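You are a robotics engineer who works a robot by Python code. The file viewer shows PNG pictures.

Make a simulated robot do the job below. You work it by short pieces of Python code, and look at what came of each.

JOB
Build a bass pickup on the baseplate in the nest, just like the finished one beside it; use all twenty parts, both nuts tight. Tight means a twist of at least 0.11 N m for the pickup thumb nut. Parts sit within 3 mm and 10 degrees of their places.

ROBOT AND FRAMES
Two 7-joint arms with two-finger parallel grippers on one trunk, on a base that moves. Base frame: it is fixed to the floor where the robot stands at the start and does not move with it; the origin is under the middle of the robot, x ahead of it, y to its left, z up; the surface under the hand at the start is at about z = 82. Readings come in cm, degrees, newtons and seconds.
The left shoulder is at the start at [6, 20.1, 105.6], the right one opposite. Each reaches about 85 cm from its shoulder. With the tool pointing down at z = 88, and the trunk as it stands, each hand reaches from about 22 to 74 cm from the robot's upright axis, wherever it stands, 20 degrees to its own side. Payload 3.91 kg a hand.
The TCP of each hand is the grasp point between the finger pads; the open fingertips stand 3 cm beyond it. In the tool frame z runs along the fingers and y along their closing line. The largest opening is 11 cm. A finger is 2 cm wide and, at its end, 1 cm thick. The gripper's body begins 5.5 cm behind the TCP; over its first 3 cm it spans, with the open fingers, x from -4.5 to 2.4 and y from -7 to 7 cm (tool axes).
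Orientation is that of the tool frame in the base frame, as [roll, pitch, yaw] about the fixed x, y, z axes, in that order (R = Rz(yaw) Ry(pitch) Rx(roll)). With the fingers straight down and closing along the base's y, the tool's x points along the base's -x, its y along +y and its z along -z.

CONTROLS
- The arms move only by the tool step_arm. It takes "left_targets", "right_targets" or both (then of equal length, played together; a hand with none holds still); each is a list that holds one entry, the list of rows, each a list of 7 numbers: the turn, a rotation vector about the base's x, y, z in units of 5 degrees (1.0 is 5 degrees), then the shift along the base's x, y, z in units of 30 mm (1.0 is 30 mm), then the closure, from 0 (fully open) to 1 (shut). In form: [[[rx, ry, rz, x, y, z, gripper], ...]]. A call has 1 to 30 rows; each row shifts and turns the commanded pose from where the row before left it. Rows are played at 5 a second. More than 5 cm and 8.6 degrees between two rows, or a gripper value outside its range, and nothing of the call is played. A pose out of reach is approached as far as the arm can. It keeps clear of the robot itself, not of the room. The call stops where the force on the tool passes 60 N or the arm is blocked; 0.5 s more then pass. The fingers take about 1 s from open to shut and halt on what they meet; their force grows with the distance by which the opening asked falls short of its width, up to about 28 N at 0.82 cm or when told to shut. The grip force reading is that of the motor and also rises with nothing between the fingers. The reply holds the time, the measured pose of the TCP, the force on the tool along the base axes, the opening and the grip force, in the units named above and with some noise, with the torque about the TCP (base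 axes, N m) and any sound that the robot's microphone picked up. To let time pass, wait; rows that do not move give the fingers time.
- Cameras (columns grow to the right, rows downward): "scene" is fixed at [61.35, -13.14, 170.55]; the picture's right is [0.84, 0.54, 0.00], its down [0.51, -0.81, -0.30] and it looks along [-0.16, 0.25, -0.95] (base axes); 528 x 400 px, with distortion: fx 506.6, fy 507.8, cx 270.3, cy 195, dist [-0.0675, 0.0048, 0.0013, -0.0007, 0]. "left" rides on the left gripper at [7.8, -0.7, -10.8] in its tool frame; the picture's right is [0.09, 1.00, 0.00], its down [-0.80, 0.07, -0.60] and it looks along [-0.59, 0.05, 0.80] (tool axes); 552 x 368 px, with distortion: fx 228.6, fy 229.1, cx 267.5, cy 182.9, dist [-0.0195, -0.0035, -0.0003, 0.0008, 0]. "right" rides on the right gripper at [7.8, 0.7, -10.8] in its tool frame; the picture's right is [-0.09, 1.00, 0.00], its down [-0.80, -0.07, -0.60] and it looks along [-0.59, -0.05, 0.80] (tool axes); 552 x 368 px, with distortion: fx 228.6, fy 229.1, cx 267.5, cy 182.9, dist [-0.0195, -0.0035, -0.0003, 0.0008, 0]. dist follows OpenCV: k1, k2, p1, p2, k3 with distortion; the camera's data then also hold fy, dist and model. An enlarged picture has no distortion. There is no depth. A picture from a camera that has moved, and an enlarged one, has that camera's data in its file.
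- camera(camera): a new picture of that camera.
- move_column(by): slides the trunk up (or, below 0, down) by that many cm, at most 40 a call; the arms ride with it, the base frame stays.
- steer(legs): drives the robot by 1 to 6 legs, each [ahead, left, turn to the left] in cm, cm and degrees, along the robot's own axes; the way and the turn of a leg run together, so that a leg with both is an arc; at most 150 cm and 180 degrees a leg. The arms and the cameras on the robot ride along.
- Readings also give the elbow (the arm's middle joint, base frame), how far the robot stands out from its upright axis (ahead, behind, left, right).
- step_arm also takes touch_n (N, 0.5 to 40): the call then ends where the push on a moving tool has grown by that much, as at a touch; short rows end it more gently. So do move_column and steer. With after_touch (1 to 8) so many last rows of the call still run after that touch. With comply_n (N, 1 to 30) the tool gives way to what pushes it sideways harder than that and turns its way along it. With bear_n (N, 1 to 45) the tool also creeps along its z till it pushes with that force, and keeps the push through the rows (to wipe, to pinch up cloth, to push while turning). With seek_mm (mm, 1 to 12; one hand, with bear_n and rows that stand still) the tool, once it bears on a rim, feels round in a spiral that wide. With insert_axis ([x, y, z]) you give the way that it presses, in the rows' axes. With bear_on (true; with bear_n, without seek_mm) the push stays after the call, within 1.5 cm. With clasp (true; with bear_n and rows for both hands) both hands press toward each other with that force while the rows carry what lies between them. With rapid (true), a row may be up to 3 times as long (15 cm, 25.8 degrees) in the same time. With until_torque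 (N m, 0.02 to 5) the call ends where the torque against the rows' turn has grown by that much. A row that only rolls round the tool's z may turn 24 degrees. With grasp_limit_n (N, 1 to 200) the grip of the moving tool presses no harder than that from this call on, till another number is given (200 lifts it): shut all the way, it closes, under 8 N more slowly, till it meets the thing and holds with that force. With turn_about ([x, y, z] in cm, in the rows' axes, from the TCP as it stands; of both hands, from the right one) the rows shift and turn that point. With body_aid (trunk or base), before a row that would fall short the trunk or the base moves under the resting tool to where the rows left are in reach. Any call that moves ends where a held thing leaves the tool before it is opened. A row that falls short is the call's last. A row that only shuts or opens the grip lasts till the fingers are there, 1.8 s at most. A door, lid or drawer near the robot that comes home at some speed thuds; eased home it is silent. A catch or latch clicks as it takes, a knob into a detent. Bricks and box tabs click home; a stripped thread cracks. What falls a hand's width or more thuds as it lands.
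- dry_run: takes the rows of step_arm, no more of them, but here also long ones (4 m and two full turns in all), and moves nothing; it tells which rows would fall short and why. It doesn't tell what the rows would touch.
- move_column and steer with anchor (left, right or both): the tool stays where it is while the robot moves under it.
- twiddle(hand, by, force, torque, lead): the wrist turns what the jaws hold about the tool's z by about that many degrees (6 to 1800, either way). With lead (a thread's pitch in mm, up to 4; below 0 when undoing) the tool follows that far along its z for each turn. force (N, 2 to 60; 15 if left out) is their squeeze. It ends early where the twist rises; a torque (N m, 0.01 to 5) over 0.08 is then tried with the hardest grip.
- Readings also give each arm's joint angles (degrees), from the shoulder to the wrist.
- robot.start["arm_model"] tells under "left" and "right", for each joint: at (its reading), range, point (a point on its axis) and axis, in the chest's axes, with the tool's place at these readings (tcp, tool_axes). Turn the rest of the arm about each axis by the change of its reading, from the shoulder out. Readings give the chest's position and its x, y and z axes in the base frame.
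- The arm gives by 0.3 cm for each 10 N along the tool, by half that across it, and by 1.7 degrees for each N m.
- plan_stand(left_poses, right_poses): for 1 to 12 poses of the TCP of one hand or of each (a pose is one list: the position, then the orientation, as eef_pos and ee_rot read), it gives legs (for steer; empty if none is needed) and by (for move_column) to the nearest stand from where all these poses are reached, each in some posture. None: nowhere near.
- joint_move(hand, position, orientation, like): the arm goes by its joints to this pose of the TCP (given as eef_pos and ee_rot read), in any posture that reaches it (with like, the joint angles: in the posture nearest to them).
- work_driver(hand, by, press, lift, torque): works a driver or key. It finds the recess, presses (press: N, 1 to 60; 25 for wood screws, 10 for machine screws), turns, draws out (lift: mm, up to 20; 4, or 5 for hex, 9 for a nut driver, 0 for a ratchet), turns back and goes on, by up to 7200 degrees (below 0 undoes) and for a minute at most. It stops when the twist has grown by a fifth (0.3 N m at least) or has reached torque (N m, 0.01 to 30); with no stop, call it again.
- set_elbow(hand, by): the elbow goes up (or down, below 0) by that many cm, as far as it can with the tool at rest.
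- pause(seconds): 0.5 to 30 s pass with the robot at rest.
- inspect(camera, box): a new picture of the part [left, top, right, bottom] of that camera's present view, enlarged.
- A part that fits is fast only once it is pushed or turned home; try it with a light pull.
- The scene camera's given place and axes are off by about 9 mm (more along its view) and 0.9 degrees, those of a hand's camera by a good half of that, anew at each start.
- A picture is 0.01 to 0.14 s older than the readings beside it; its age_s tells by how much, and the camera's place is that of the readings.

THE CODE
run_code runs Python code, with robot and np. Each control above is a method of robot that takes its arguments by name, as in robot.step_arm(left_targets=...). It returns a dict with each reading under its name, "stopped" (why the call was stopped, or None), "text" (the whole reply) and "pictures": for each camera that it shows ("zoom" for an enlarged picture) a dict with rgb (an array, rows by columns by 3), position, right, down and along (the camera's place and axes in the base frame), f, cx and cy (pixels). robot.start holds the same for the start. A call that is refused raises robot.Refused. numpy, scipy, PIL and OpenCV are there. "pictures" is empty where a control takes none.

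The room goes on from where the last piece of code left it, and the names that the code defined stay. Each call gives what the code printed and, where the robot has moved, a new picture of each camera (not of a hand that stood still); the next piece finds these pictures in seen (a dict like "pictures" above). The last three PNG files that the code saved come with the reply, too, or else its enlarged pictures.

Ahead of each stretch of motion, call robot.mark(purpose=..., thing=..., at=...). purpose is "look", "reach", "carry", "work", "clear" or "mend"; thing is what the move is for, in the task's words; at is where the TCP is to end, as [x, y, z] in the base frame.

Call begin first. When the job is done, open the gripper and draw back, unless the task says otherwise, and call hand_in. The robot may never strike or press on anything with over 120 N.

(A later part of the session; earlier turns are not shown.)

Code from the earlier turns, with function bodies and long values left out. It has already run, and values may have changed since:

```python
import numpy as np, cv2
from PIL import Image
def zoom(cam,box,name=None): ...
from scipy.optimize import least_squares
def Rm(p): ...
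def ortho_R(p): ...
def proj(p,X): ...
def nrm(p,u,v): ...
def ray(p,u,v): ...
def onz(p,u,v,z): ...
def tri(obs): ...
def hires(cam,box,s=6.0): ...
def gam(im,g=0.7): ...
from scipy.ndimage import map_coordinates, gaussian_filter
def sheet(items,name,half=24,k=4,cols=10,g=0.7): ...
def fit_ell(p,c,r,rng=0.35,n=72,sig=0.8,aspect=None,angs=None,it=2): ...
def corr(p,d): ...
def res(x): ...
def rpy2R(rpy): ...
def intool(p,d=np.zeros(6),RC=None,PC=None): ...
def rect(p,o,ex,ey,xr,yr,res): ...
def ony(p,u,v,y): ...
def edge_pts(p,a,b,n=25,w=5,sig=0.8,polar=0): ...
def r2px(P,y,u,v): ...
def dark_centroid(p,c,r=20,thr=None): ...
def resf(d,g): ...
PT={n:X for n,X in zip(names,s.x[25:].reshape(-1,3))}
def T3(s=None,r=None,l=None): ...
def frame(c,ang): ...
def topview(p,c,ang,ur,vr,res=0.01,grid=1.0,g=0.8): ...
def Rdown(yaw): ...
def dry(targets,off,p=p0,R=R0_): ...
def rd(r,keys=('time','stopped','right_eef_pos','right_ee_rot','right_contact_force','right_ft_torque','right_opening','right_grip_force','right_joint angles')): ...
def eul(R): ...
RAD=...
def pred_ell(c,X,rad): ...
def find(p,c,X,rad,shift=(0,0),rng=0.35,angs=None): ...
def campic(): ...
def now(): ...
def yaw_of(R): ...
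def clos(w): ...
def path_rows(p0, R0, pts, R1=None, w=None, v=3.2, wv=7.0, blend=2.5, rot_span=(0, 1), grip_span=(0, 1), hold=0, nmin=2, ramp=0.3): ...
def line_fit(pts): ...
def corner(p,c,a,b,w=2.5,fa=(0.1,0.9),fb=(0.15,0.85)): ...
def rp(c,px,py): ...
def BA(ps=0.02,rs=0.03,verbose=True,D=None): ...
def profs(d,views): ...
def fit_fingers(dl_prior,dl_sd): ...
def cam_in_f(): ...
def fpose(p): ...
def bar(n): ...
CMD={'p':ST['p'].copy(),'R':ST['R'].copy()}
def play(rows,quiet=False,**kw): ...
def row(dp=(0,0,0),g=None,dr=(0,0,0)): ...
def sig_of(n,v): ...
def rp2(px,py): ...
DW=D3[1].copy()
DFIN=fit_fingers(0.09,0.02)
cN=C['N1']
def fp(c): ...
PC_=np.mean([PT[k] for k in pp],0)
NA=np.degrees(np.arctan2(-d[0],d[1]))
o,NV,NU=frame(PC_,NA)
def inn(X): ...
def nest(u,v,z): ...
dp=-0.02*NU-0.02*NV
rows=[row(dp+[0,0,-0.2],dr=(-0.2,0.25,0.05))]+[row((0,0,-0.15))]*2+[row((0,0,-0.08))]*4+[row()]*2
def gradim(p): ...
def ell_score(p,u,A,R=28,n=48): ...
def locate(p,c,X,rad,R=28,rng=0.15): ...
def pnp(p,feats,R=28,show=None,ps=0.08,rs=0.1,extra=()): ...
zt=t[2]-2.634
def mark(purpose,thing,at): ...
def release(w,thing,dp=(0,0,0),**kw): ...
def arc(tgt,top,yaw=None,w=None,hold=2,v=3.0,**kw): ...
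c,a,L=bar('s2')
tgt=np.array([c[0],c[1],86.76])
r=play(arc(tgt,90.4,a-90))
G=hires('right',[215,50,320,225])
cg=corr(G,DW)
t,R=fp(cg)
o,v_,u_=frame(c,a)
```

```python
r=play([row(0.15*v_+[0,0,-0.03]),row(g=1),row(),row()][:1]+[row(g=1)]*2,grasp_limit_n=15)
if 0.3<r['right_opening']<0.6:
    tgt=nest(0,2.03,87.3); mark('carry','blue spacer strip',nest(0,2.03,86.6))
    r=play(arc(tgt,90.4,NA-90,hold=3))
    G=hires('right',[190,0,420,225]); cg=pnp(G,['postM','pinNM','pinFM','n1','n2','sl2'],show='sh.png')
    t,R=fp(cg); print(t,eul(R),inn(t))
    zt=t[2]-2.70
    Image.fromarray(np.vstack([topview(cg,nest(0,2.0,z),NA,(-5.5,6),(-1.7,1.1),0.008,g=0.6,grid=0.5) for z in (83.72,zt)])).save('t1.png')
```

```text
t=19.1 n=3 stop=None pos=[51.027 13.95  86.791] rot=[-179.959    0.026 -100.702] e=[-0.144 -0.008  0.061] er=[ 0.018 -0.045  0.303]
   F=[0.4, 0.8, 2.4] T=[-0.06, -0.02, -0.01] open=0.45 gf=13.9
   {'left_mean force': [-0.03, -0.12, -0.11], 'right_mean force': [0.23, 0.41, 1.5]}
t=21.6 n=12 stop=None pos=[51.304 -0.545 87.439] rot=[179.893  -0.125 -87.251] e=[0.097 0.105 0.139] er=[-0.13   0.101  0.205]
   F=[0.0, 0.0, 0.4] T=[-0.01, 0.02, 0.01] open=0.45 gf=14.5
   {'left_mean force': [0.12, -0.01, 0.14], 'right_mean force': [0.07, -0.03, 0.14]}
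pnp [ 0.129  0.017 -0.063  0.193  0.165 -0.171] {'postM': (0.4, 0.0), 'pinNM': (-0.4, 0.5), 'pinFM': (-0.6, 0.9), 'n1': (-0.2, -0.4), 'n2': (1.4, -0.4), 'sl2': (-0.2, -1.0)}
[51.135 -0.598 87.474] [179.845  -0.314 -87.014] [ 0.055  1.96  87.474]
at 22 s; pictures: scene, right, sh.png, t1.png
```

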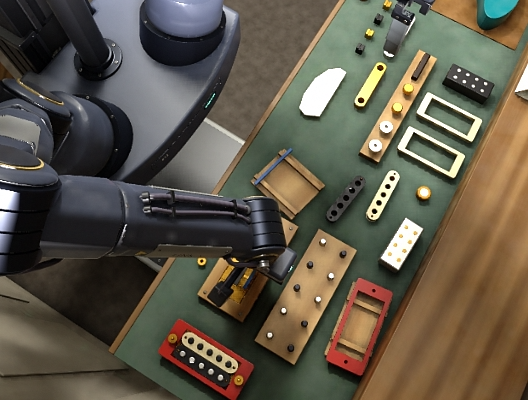

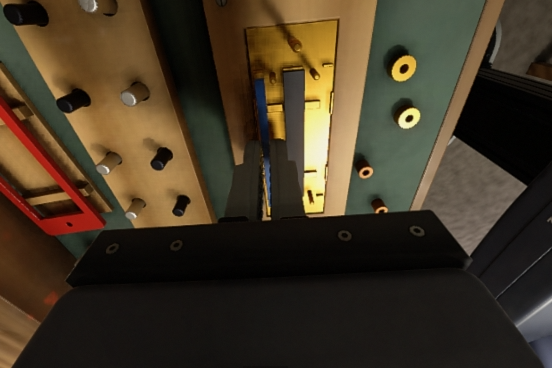

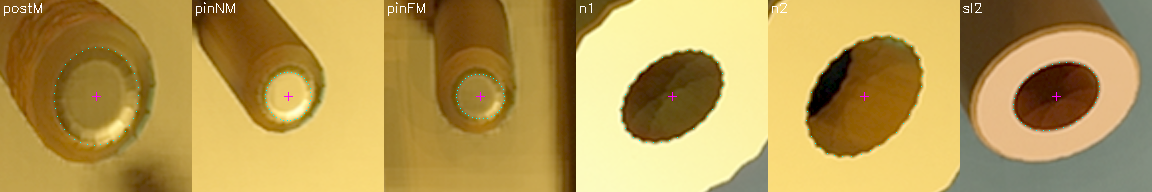

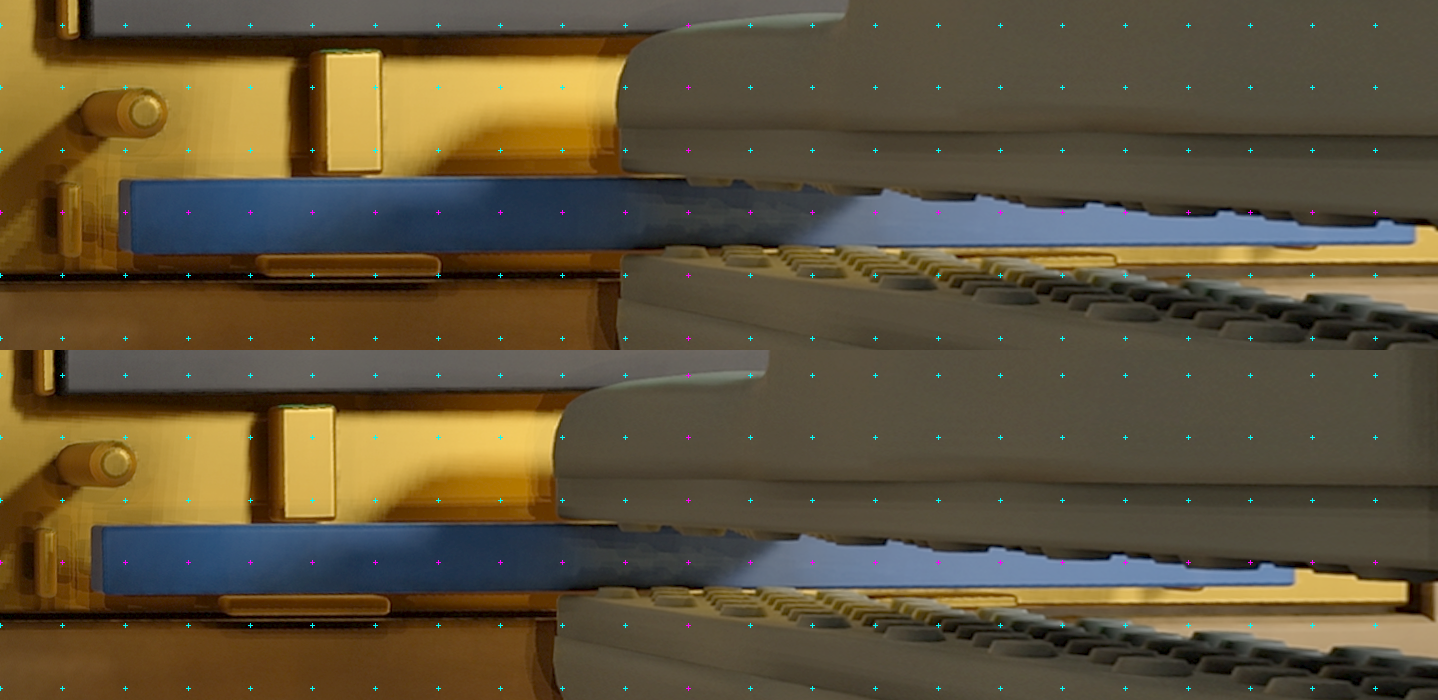

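```python
HIST=[('strip1 hover',CMD['p'].copy(),t-CMD['p'])]
dp=-0.08*NU+0.10*NV
r=play([row(dp*0.6+[0,0,-0.22],dr=(0.1,-0.05,-0.3)),row(dp*0.4+[0,0,-0.2],dr=(0.1,-0.05,-0.2)),row(),row(),row()])
def look_strip(vc,dz=2.70):
    global G,cg,t
    G=hires('right',[190,0,420,225]) if vc>0 else hires('right',[190,0,400,225])
    cg=pnp(G,['postM','pinNM','pinFM','n1','n2','sl2'])
    t,R=fp(cg); print(t,eul(R),inn(t),'vs cmd',t-CMD['p']); zt=t[2]-dz
    Image.fromarray(topview(cg,nest(0,vc,zt),NA,(-5.5,5.5),(-1.5,1.5),0.008,g=0.6,grid=0.5)).save('t1.png')
look_strip(2.015)
```

```text
t=22.7 n=5 stop=None pos=[51.267 -0.752 87.168] rot=[179.568   0.344 -87.676] e=[-0.043 -0.027  0.288] er=[0.127 0.545 0.282]
   F=[-0.5, 0.7, -0.1] T=[0.0, 0.02, -0.01] open=0.45 gf=14.8
   {'left_mean force': [0.11, 0.27, -0.1], 'right_mean force': [-0.4, 0.01, 0.08]}
pnp [-0.015 -0.002  0.106  0.209  0.027 -0.18 ] {'postM': (0.2, 0.2), 'pinNM': (-0.3, 0.5), 'pinFM': (-0.3, 0.6), 'n1': (-0.3, -0.4), 'n2': (1.2, -0.3), 'sl2': (-0.4, -1.2)}
[51.277 -0.73  87.054] [179.636   0.13  -87.515] [-0.083  2.096 87.054] vs cmd [-0.033 -0.004  0.174]
at 23 s; pictures: scene, right, t1.png
```

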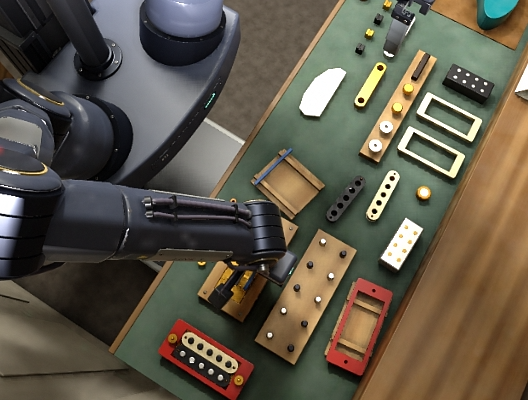

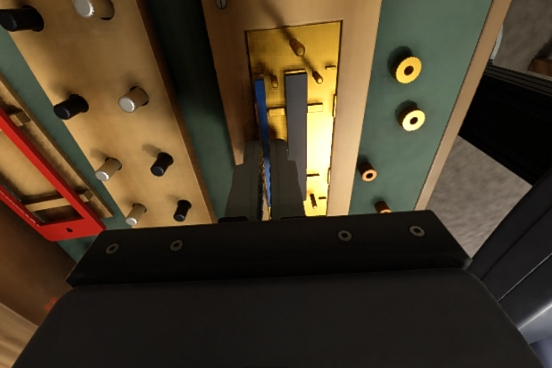

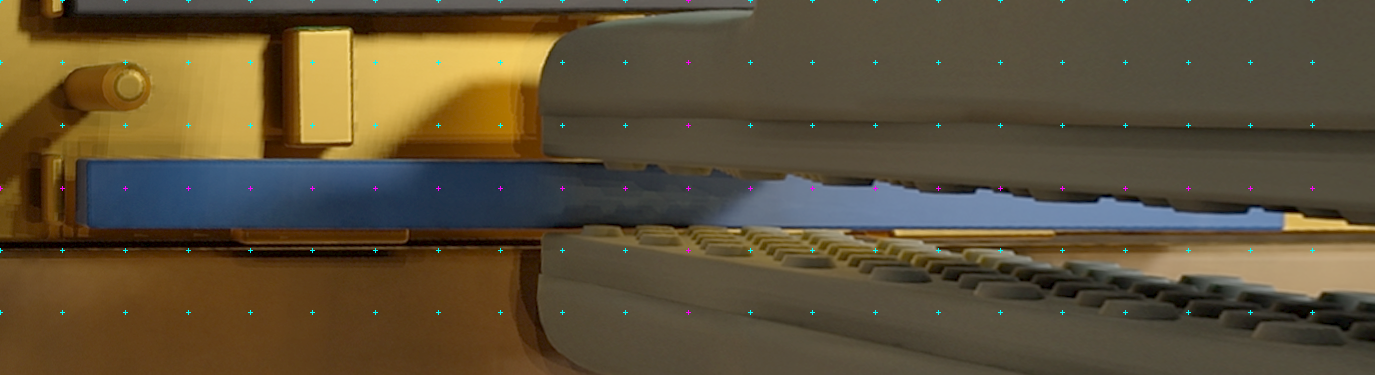

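```python
z0=t[2]
rows=[row(-0.03*NV+0.015*NU+[0,0,-0.1])]+[row((0,0,-0.09))]*5+[row()]*2
r=play(rows,touch_n=3)
look_strip(2.015)
```

```text
t=23.8 n=8 stop=stopped in row 3 (right hand): the force on the tool changed by as much as was asked; the commanded pose now lies on the row's line, as far along as the tool got pos=[51.387 -0.624 87.01 ] rot=[179.647   0.278 -87.715] e=[0.108 0.088 0.68 ] er=[0.065 0.464 0.243]
   F=[0.1, 0.1, 0.8] T=[0.01, 0.01, 0.02] open=0.45 gf=14.9
   {'stopped in row 3 (right hand)': "the force on the tool changed by as much as was asked; the commanded pose now lies on the row's line, as far along as the tool got"}
pnp [ 0.141  0.036 -0.053  0.166  0.143 -0.143] {'postM': (0.3, 0.1), 'pinNM': (-0.3, 0.5), 'pinFM': (-0.5, 0.7), 'n1': (-0.2, -0.4), 'n2': (1.3, -0.4), 'sl2': (-0.2, -0.9)}
[51.212 -0.65  87.053] [179.603   0.117 -87.514] [ 0.     2.035 87.053] vs cmd [-0.175 -0.026  0.043]
at 24 s; pictures: scene, t1.png
```

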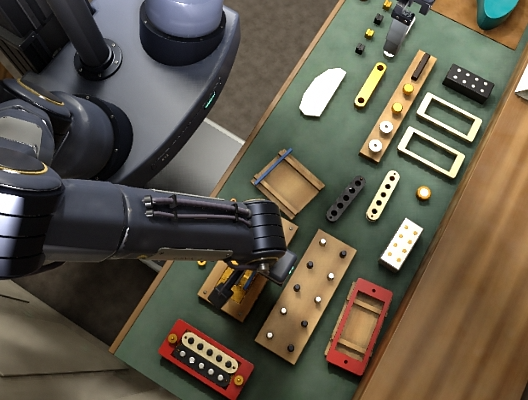

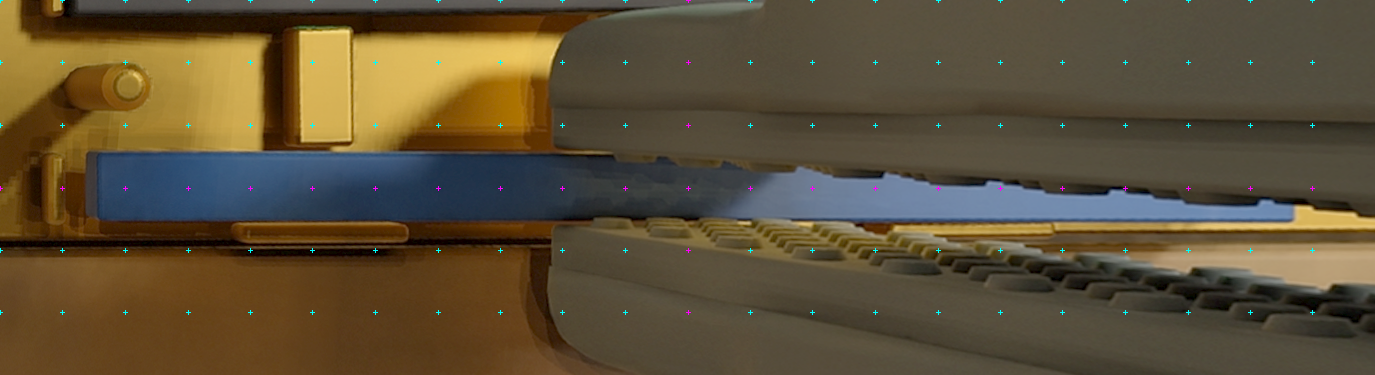

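```python
CMD['p'],CMD['R']=t.copy(),Rdown(-87.5)
rows=[row(-0.05*NU+0.02*NV+[0,0,-0.1],dr=(0,-0.2,0))]+[row((0,0,-0.1))]*2+[row()]*4
r=play(rows,touch_n=6)
look_strip(2.015)
```

```text
t=25.4 n=7 stop=None pos=[51.209 -0.681 86.876] rot=[-179.789    0.268  -87.611] e=[-0.026  0.018  0.123] er=[ 0.277  0.    -0.111]
   F=[0.4, 1.0, 5.1] T=[0.13, -0.01, 0.01] open=0.45 gf=14.3
   {'left_mean force': [-0.02, 0.15, -0.12], 'right_mean force': [-0.94, 0.22, 4.63]}
pnp [ 0.004  0.019  0.015  0.152  0.014 -0.153] {'postM': (0.5, -0.1), 'pinNM': (-0.3, 0.3), 'pinFM': (-0.6, 1.2), 'n1': (-0.4, -0.3), 'n2': (1.1, -0.4), 'sl2': (-0.4, -0.9)}
[51.203 -0.685 86.855] [-179.721    0.109  -87.481] [-0.035  2.024 86.855] vs cmd [-0.032  0.014  0.102]
at 25 s; pictures: scene, t1.png
```

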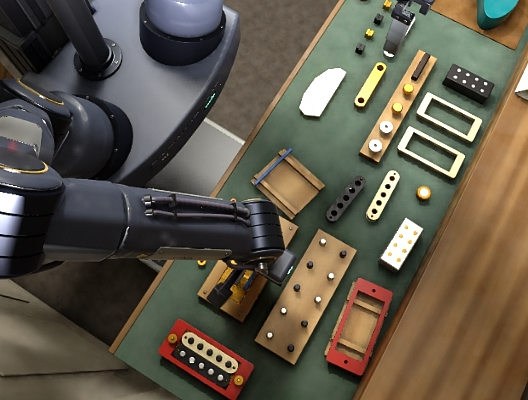

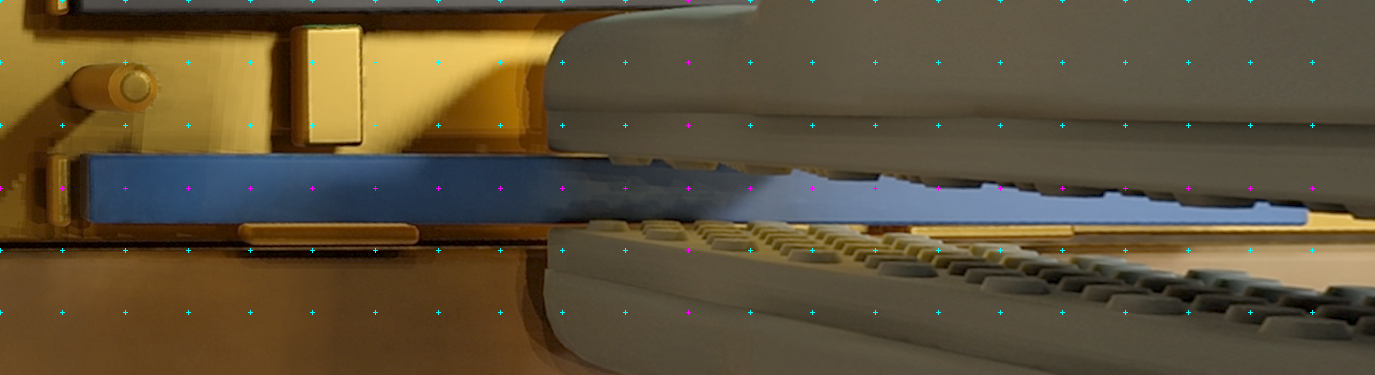

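```python
im1=topview(cg,nest(0,0,83.75),NA,(-7.5,7.5),(-3,3),0.008,g=0.6,grid=0.5)
im2=topview(cg,nest(0,2.015,83.77),NA,(0.5,6.5),(-0.6,0.9),0.0032,g=0.6,grid=0.5)
Image.fromarray(np.vstack([im1,im2[:,:im1.shape[1]]])).save('t1.png')
```

```text
at 25 s; pictures: t1.png
```

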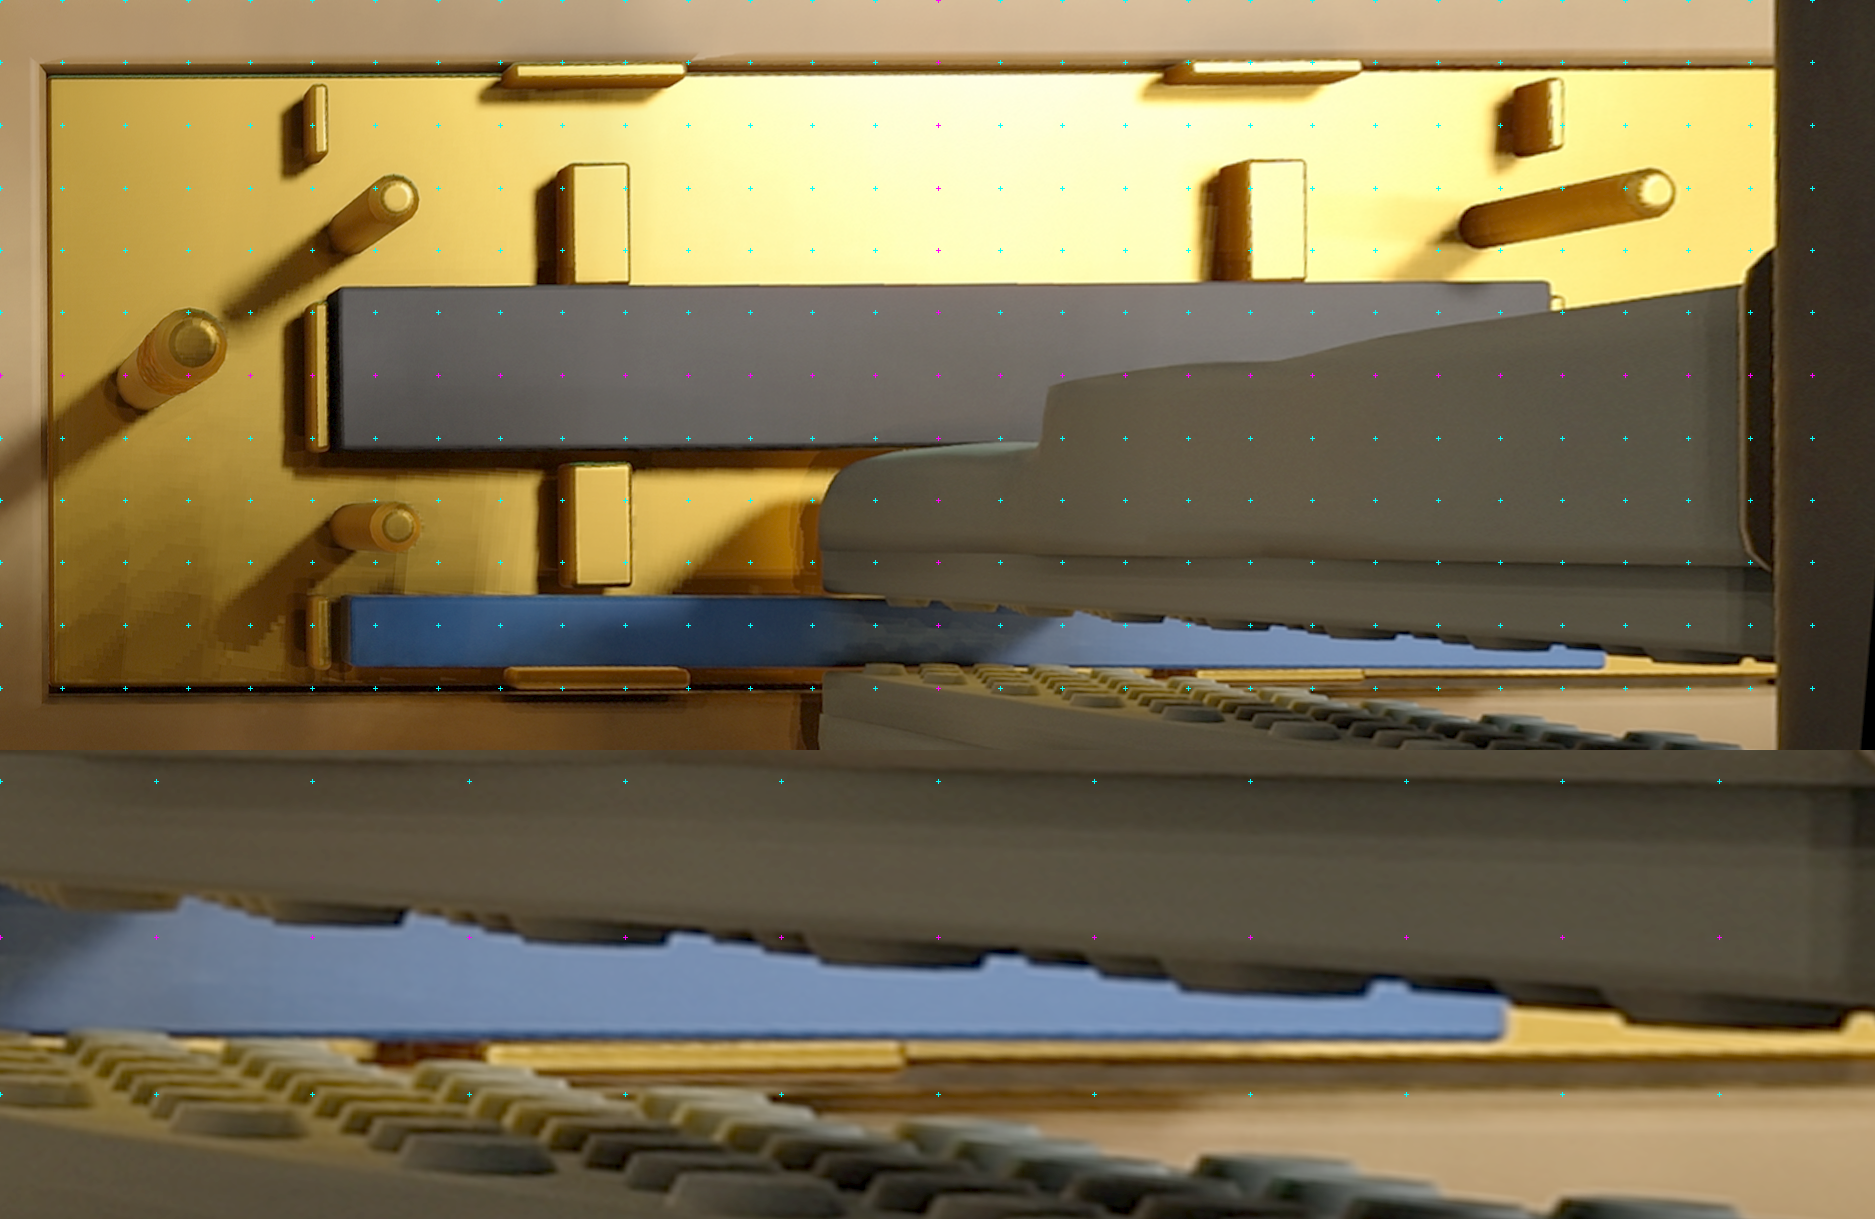

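```python
mark('mend','blue spacer strip',nest(0,2.0,86.6))
rows=[row(-0.03*NV+[0,0,0.1],dr=(0,0,0.15)),row(-0.025*NV,dr=(0,0,0.15)),row()]+[row((0,0,-0.1))]*3+[row()]*4
r=play(rows,touch_n=8)
def look_strip(vc,dz=2.70):
    global G,cg,t
    G=hires('right',[215,0,350,225]) if vc>0 else hires('right',[180,0,315,225])
    cg=pnp(G,['postM','pinNM','pinFM']+(['pinNP'] if vc>0 else ['pinFP']),ps=0.15)
    t,R=fp(cg); print(t,eul(R),inn(t),'vs cmd',t-CMD['p']); zt=t[2]-dz
    Image.fromarray(topview(cg,nest(0,0,zt),NA,(-5.5,5.5),(-2.8,2.8),0.008,g=0.6,grid=0.5)).save('t1.png')
look_strip(2.0)
```

```text
t=27.6 n=10 stop=None pos=[51.205 -0.861 86.593] rot=[-179.624   -0.216  -87.692] e=[ 0.025 -0.16   0.04 ] er=[-0.2   -0.186 -0.491]
   F=[0.8, -0.8, 4.4] T=[-0.08, -0.02, 0.01] open=0.45 gf=15.4
   {'left_mean force': [-0.07, -0.22, 0.2], 'right_mean force': [0.67, -0.42, 5.59]}
pnp [ 0.054  0.104  0.012  0.007 -0.033  0.026] {'postM': (0.0, -0.2), 'pinNM': (0.5, -0.9), 'pinFM': (0.0, 1.7), 'pinNP': (-0.8, -0.1)}
[51.162 -0.77  86.644] [-179.614   -0.224  -87.732] [-0.118  1.98  86.644] vs cmd [-0.017 -0.068  0.091]
at 28 s; pictures: scene, t1.png
```

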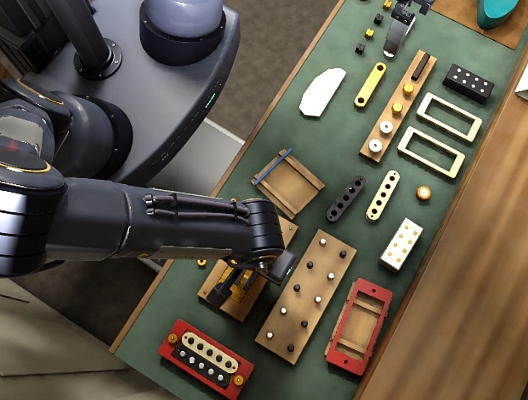

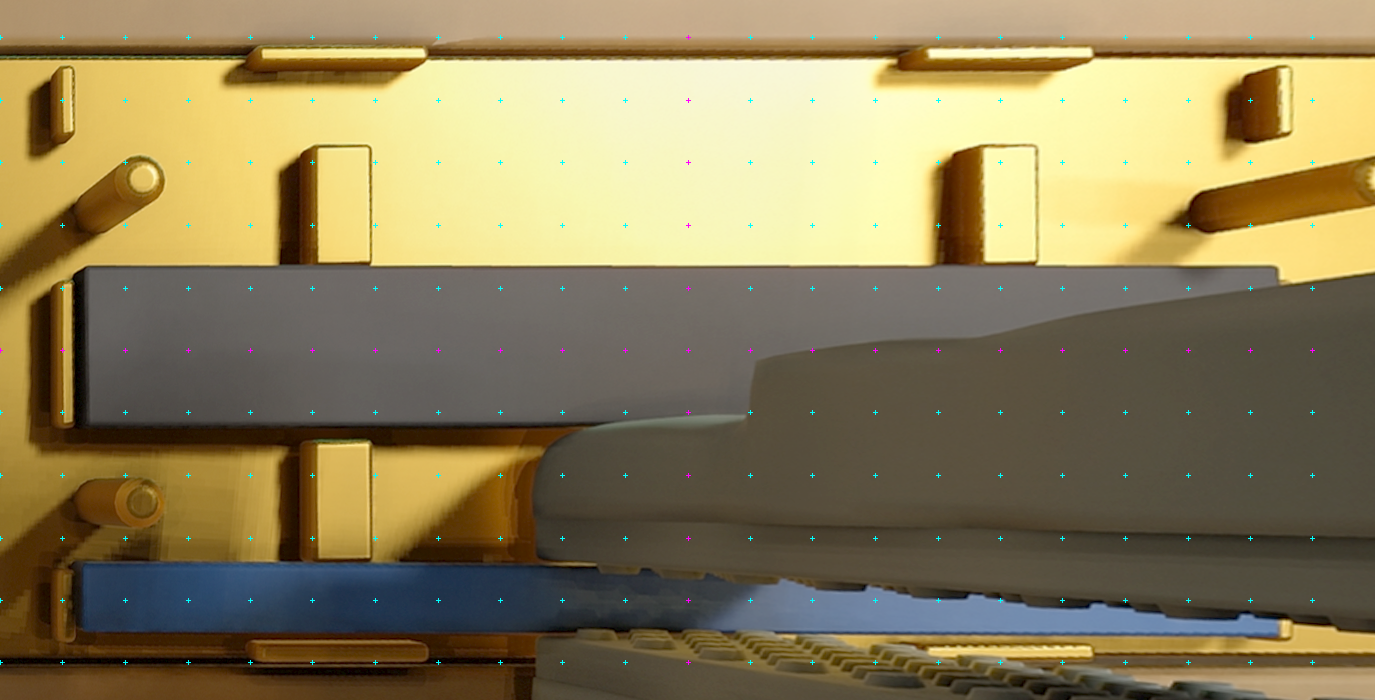

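```python
r=release(0.82,'blue spacer strip',dp=0.06*NV+[0,0,0.1])
c,a,L=bar('s1'); o,v_,u_=frame(c,a)
tgt=np.array([c[0],c[1],86.70])+0.1*v_; mark('reach','second blue spacer strip',tgt)
r=play(arc(tgt,90.4,a-90,w=1.9,blend=2.0))
G=hires('right',[215,50,320,225]); cg=corr(G,DW)
Image.fromarray(topview(cg,c,a,(-5.5,5.5),(-1.5,1.5),0.008,g=0.55,grid=0.5)).save('t1.png')
t,R=fp(cg); print((t-c)@u_,(t-c)@v_,t[2],yaw_of(R)+90-a)
Z=zoom('scene',[215,225,285,295],'z1.png')
```

```text
t=28.6 n=1 stop=None pos=[51.328 -0.75  86.598] rot=[-179.746    0.062  -87.681] e=[ 0.089 -0.051 -0.055] er=[ 0.073 -0.051 -0.481]
   F=[4.2, -1.2, 0.9] T=[-0.04, -0.07, 0.04] open=1.1 gf=0.1
t=31.4 n=13 stop=None pos=[43.421 15.736 86.559] rot=[-179.966    0.012 -101.284] e=[-0.099 -0.102 -0.141] er=[ 0.005 -0.036 -0.252]
   F=[0.5, 0.5, 1.2] T=[0.01, 0.02, 0.01] open=1.85 gf=0.0
   {'left_mean force': [0.04, 0.24, 0.03], 'right_mean force': [-0.26, 0.29, -0.14]}
-0.11891342265053825 0.022381794357527122 86.5588860881789 -0.2519064232620476
at 31 s; pictures: scene, right, t1.png, z1.png
```

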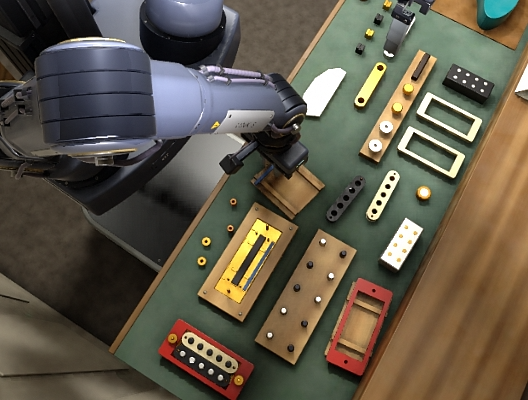

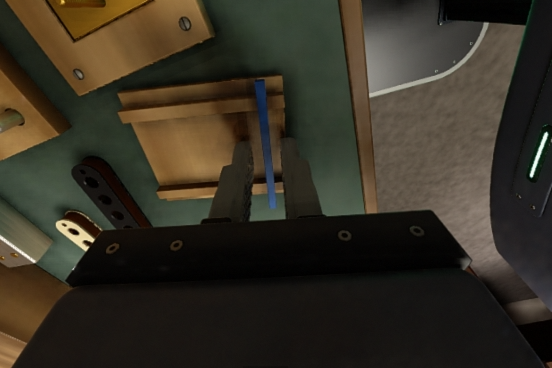

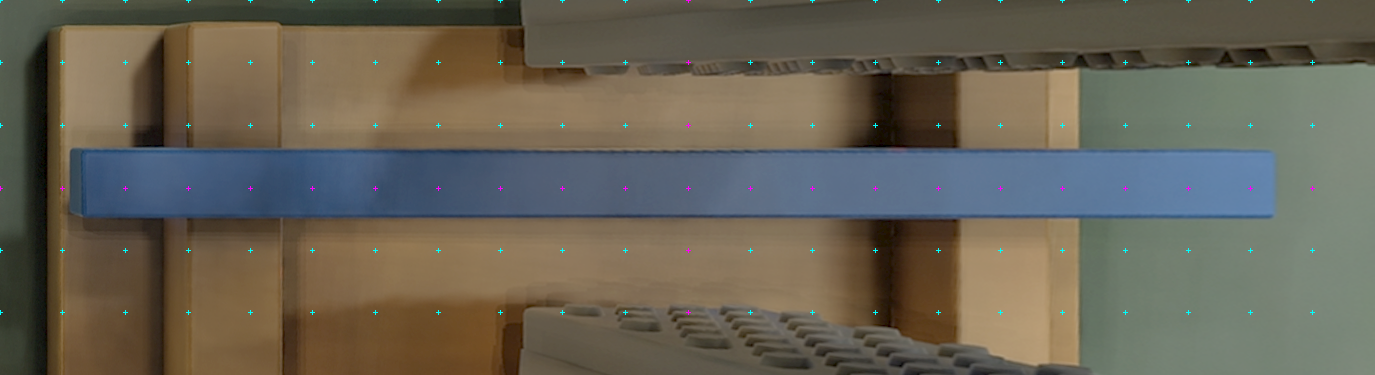

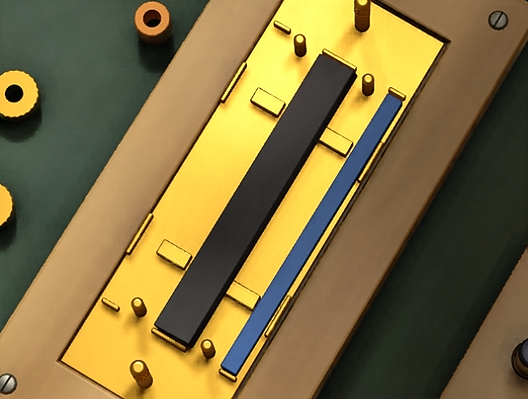

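```python
r=play([row(-0.05*v_+0.05*u_+[0,0,0.15],dr=(0,0,0.15)),row()]+[row(g=1)]*2,grasp_limit_n=15)
if 0.3<r['right_opening']<0.6:
    tgt=nest(0.03,-2.015,87.2); mark('carry','second blue spacer strip',nest(0,-2.015,86.6))
    r=play(arc(tgt,90.4,NA-90+0.15,hold=3))
    look_strip(-2.0)
```

```text
t=32.9 n=4 stop=None pos=[43.316 15.742 86.886] rot=[-179.779    0.044 -101.36 ] e=[-0.164 -0.155  0.036] er=[ 0.    -0.225 -0.478]
   F=[-0.6, 0.4, 2.1] T=[0.0, 0.01, 0.01] open=0.46 gf=27.4
   {'left_mean force': [-0.22, 0.06, 0.04], 'right_mean force': [-0.06, 0.1, 0.78]}
t=35.6 n=13 stop=None pos=[47.203 -0.829 86.971] rot=[179.949   0.184 -87.627] e=[ 0.038 -0.029 -0.229] er=[ 0.182  0.059 -0.321]
   F=[-0.2, 0.1, 0.1] T=[-0.02, 0.02, 0.0] open=0.47 gf=14.3
   {'left_mean force': [0.01, 0.04, 0.22], 'right_mean force': [0.5, 0.07, 0.23]}
pnp [-0.124 -0.023  0.012  0.003  0.213 -0.103] {'postM': (-3.8, -3.7), 'pinNM': (-0.3, 1.7), 'pinFM': (4.5, 1.2), 'pinFP': (0.9, -0.6)}
[47.278 -0.844 86.947] [179.842   0.192 -87.417] [-0.019 -1.904 86.947] vs cmd [ 0.113 -0.044 -0.253]
at 36 s; pictures: scene, right, t1.png
```

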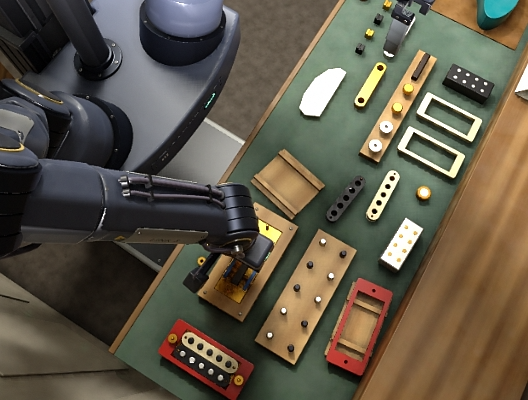

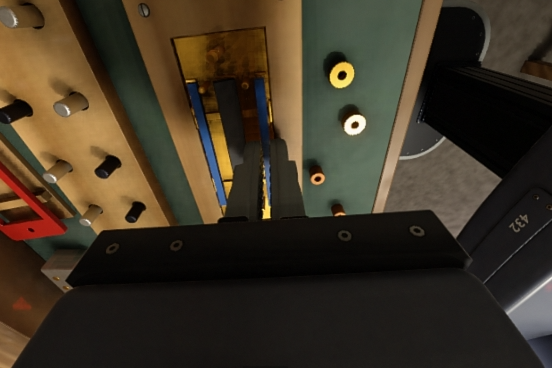

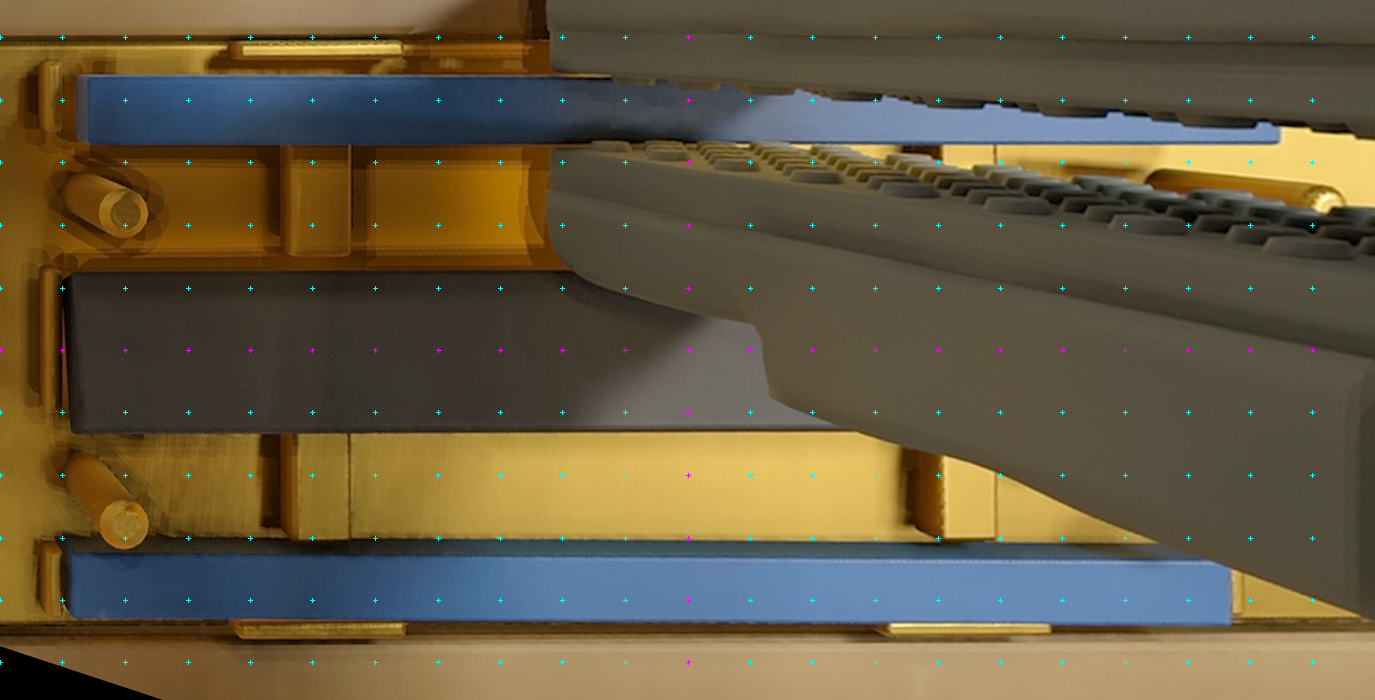

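```python
rows=[row(-0.08*NV+[0,0,-0.03]),row((0,0,-0.08))]+[row((0,0,-0.1))]*4+[row()]*4
r=play(rows,touch_n=6)
look_strip(-2.0)
```

```text
t=37.8 n=10 stop=None pos=[47.148 -0.751 86.71 ] rot=[-179.892    0.16   -87.516] e=[0.063 0.052 0.02 ] er=[ 0.165 -0.101 -0.21 ]
   F=[1.3, -1.0, 2.4] T=[0.0, -0.03, 0.03] open=0.47 gf=14.8
   {'left_mean force': [-0.2, -0.13, -0.35], 'right_mean force': [1.03, -0.65, 2.47]}
pnp [-0.011 -0.107  0.033  0.032  0.311 -0.094] {'postM': (-2.0, -0.6), 'pinNM': (-0.3, 2.3), 'pinFM': (1.3, -0.5), 'pinFP': (1.6, -0.3)}
[47.084 -0.82  86.614] [179.914   0.145 -87.254] [ 0.014 -2.096 86.614] vs cmd [-0.001 -0.016 -0.076]
at 38 s; pictures: scene, right, t1.png
```

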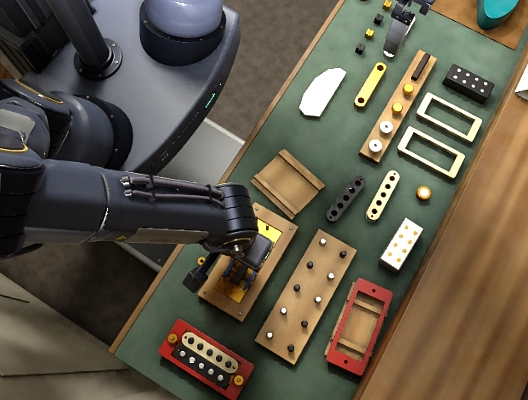

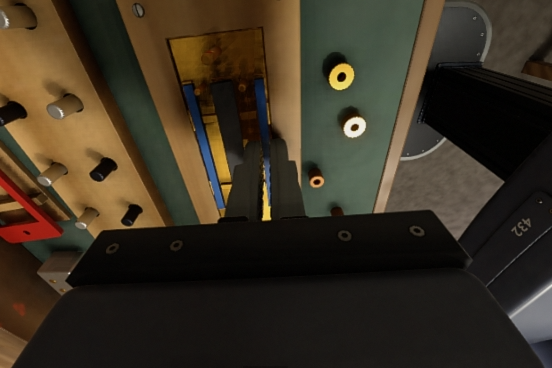

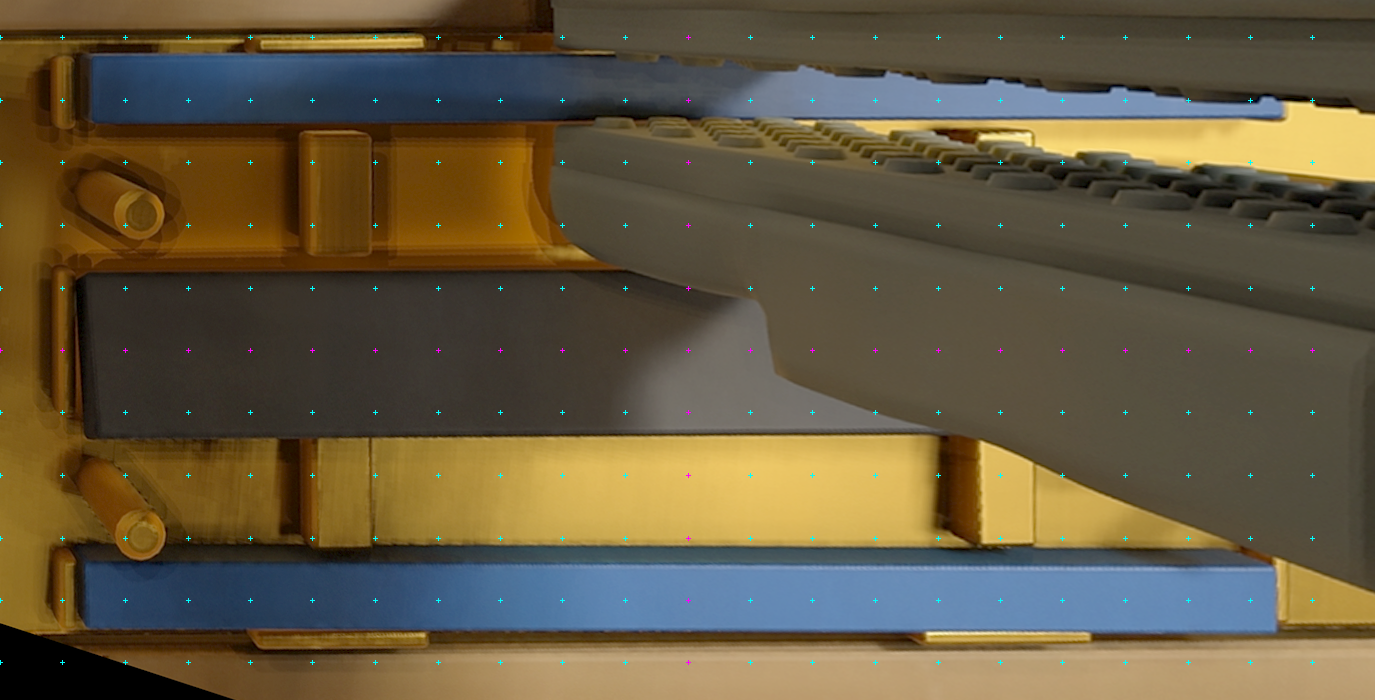

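```python
r=release(0.9,'second blue spacer strip',dp=-0.02*NV+[0,0,0.06])
tgt=PT['sl1']+[0.05,0.03,2.25]; mark('reach','sleeve',tgt)
r=play(arc(tgt,89.0,NA-90,w=2.1,blend=1.6,v=2.4,grip_span=(0.2,0.5),hold=3))
G=hires('right',[130,50,400,225])
Image.fromarray(gam(cv2.resize(G['rgb'],None,fx=0.6,fy=0.6,interpolation=cv2.INTER_AREA),0.6)).save('G.png')
cg=pnp(G,['sl1','sA','sB','sl2'],show='sh.png'); t,R=fp(cg); print(t,eul(R),inn(t)-inn(PT['sl1']))
cc,AA,e,dv=locate(G,cg,PT['sl1'],0.27,R=5); u,A=pred_ell(cg,PT['sl1'],1); print('ID',2*np.sqrt(np.linalg.det(AA)/np.linalg.det(A)))
cc,AA,e,dv=find(G,cg,PT['sl1'],0.52,rng=0.12,angs=(-10,190)); print('OD',2*np.sqrt(np.linalg.det(AA)/np.linalg.det(A)))
```

```text
t=39.3 n=1 stop=None pos=[47.023 -0.827 86.607] rot=[179.82    0.088 -87.583] e=[-0.041 -0.023 -0.143] er=[ 0.08   0.183 -0.277]
   F=[0.7, -0.1, 0.2] T=[0.0, 0.01, 0.04] open=0.85 gf=0.3
t=41.6 n=11 stop=None pos=[41.025  6.527 85.468] rot=[179.656   0.115 -87.529] e=[-0.005  0.011 -0.111] er=[ 0.1    0.348 -0.073]
   F=[0.6, -0.5, 0.1] T=[0.05, 0.0, 0.01] open=2.15 gf=0.0
   {'left_mean force': [0.13, 0.18, 0.0], 'right_mean force': [0.03, 0.43, 0.06]}
pnp [ 0.008  0.003 -0.05   0.005 -0.036  0.077] {'sl1': (1.1, 0.3), 'sA': (-2.1, -0.8), 'sl2': (0.3, 0.4)}
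[41.024  6.497 85.509] [179.638   0.111 -87.612] [0.01  0.044 2.181]
ID 0.5595685800185622
OD 1.0257584678290967
at 42 s; pictures: scene, right, G.png, sh.png
```

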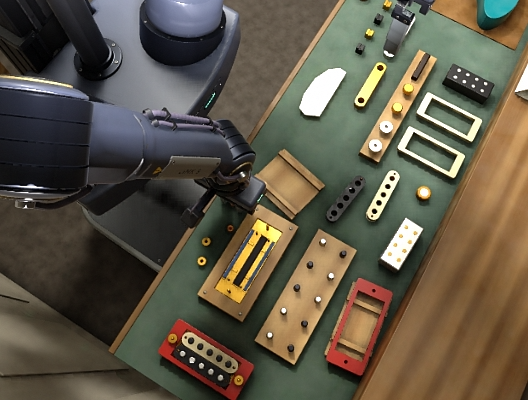

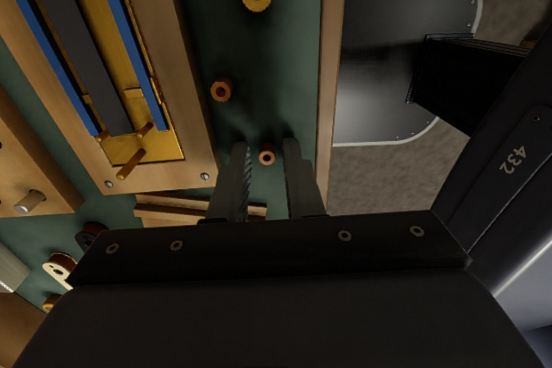

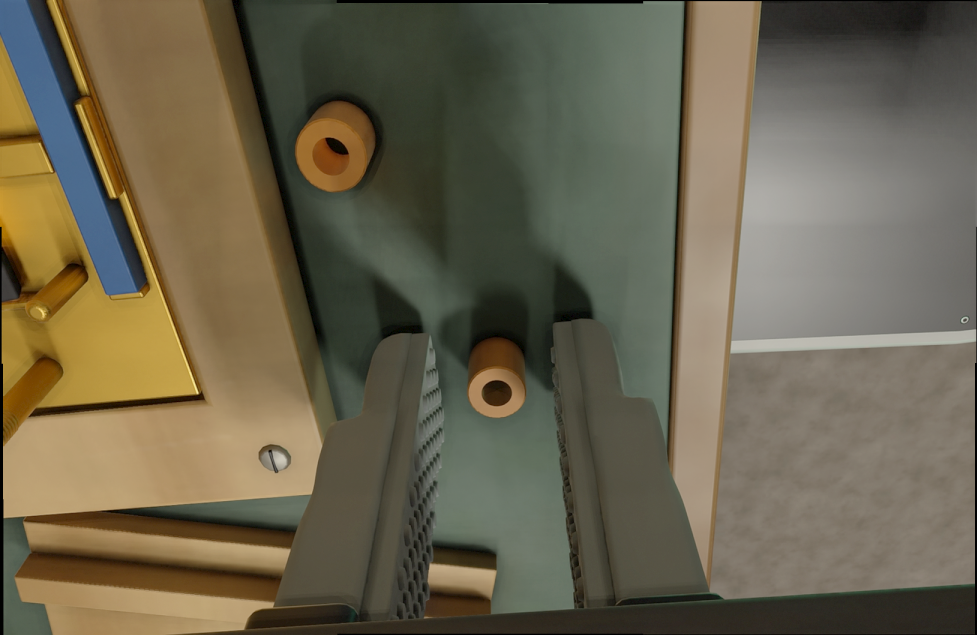

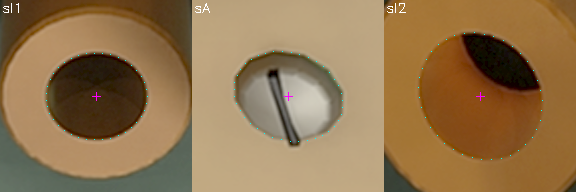

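```python
zin=t[2]-PT['sl1'][2]
r=play([row(g=1)]*2,grasp_limit_n=14)
def held_round(p,zf,rad,R=20,angs=None,x0=0):
    # centre of a held round top in the finger frame, at depth zf along the tool
    q=intool(p,DFIN); X=np.array([x0,0,zf]); cc,AA,e,dv=locate(p,q,X,rad,R=R)
    return onz(q,*cc,zf),(p,cc,AA,'held')
if 0.8<r['right_opening']<1.1:
    tgt=PT['postP']+[0,0,0.4+1.3+zin]; mark('carry','sleeve',[tgt[0],tgt[1],87.0])
    r=play(arc(tgt,91.2,None,blend=2.0,v=2.4,hold=3))
    G=hires('right',[170,60,370,225])
    Image.fromarray(gam(G['rgb'],0.6)).save('G.png')
    cg=pnp(G,['pinNP','pinFP','sA','sB'],show='sh.png'); t,R=fp(cg); print(t,eul(R),inn(t))
    h,it=held_round(G,zin,0.28); print(h); b=t+R@(h+[0,0,1.3]); print('sleeve foot vs post',inn(b)-inn(PT['postP']))
```

```text
t=43.0 n=2 stop=None pos=[41.114  6.489 85.516] rot=[179.903   0.226 -87.557] e=[ 0.084 -0.026 -0.063] er=[ 0.222  0.107 -0.101]
   F=[-0.2, -0.1, 0.3] T=[0.0, 0.01, -0.01] open=0.99 gf=14.1
   {'left_mean force': [0.16, -0.06, 0.21], 'right_mean force': [-0.03, 0.03, 0.02]}
t=45.3 n=11 stop=None pos=[48.858  5.459 90.003] rot=[179.922   0.277 -87.489] e=[-0.045 -0.083 -0.214] er=[ 0.273  0.09  -0.033]
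   F=[-0.2, 0.2, -0.5] T=[-0.04, 0.01, 0.03] open=0.99 gf=14.4
   {'left_mean force': [-0.15, 0.02, 0.18], 'right_mean force': [0.26, -0.01, 0.12]}
pnp [ 0.024 -0.018  0.024 -0.009 -0.138  0.037] {'pinNP': (0.7, 1.5), 'pinFP': (2.9, -2.8), 'sA': (-1.8, -0.8), 'sB': (-1.8, 1.3)}
[48.866  5.461 89.974] [-179.99     0.278  -87.602] [ 6.209 -0.037 89.974]
[-0.037  0.004  2.181]
sleeve foot vs post [-0.025 -0.044  0.157]
at 45 s; pictures: scene, right, G.png, sh.png
```

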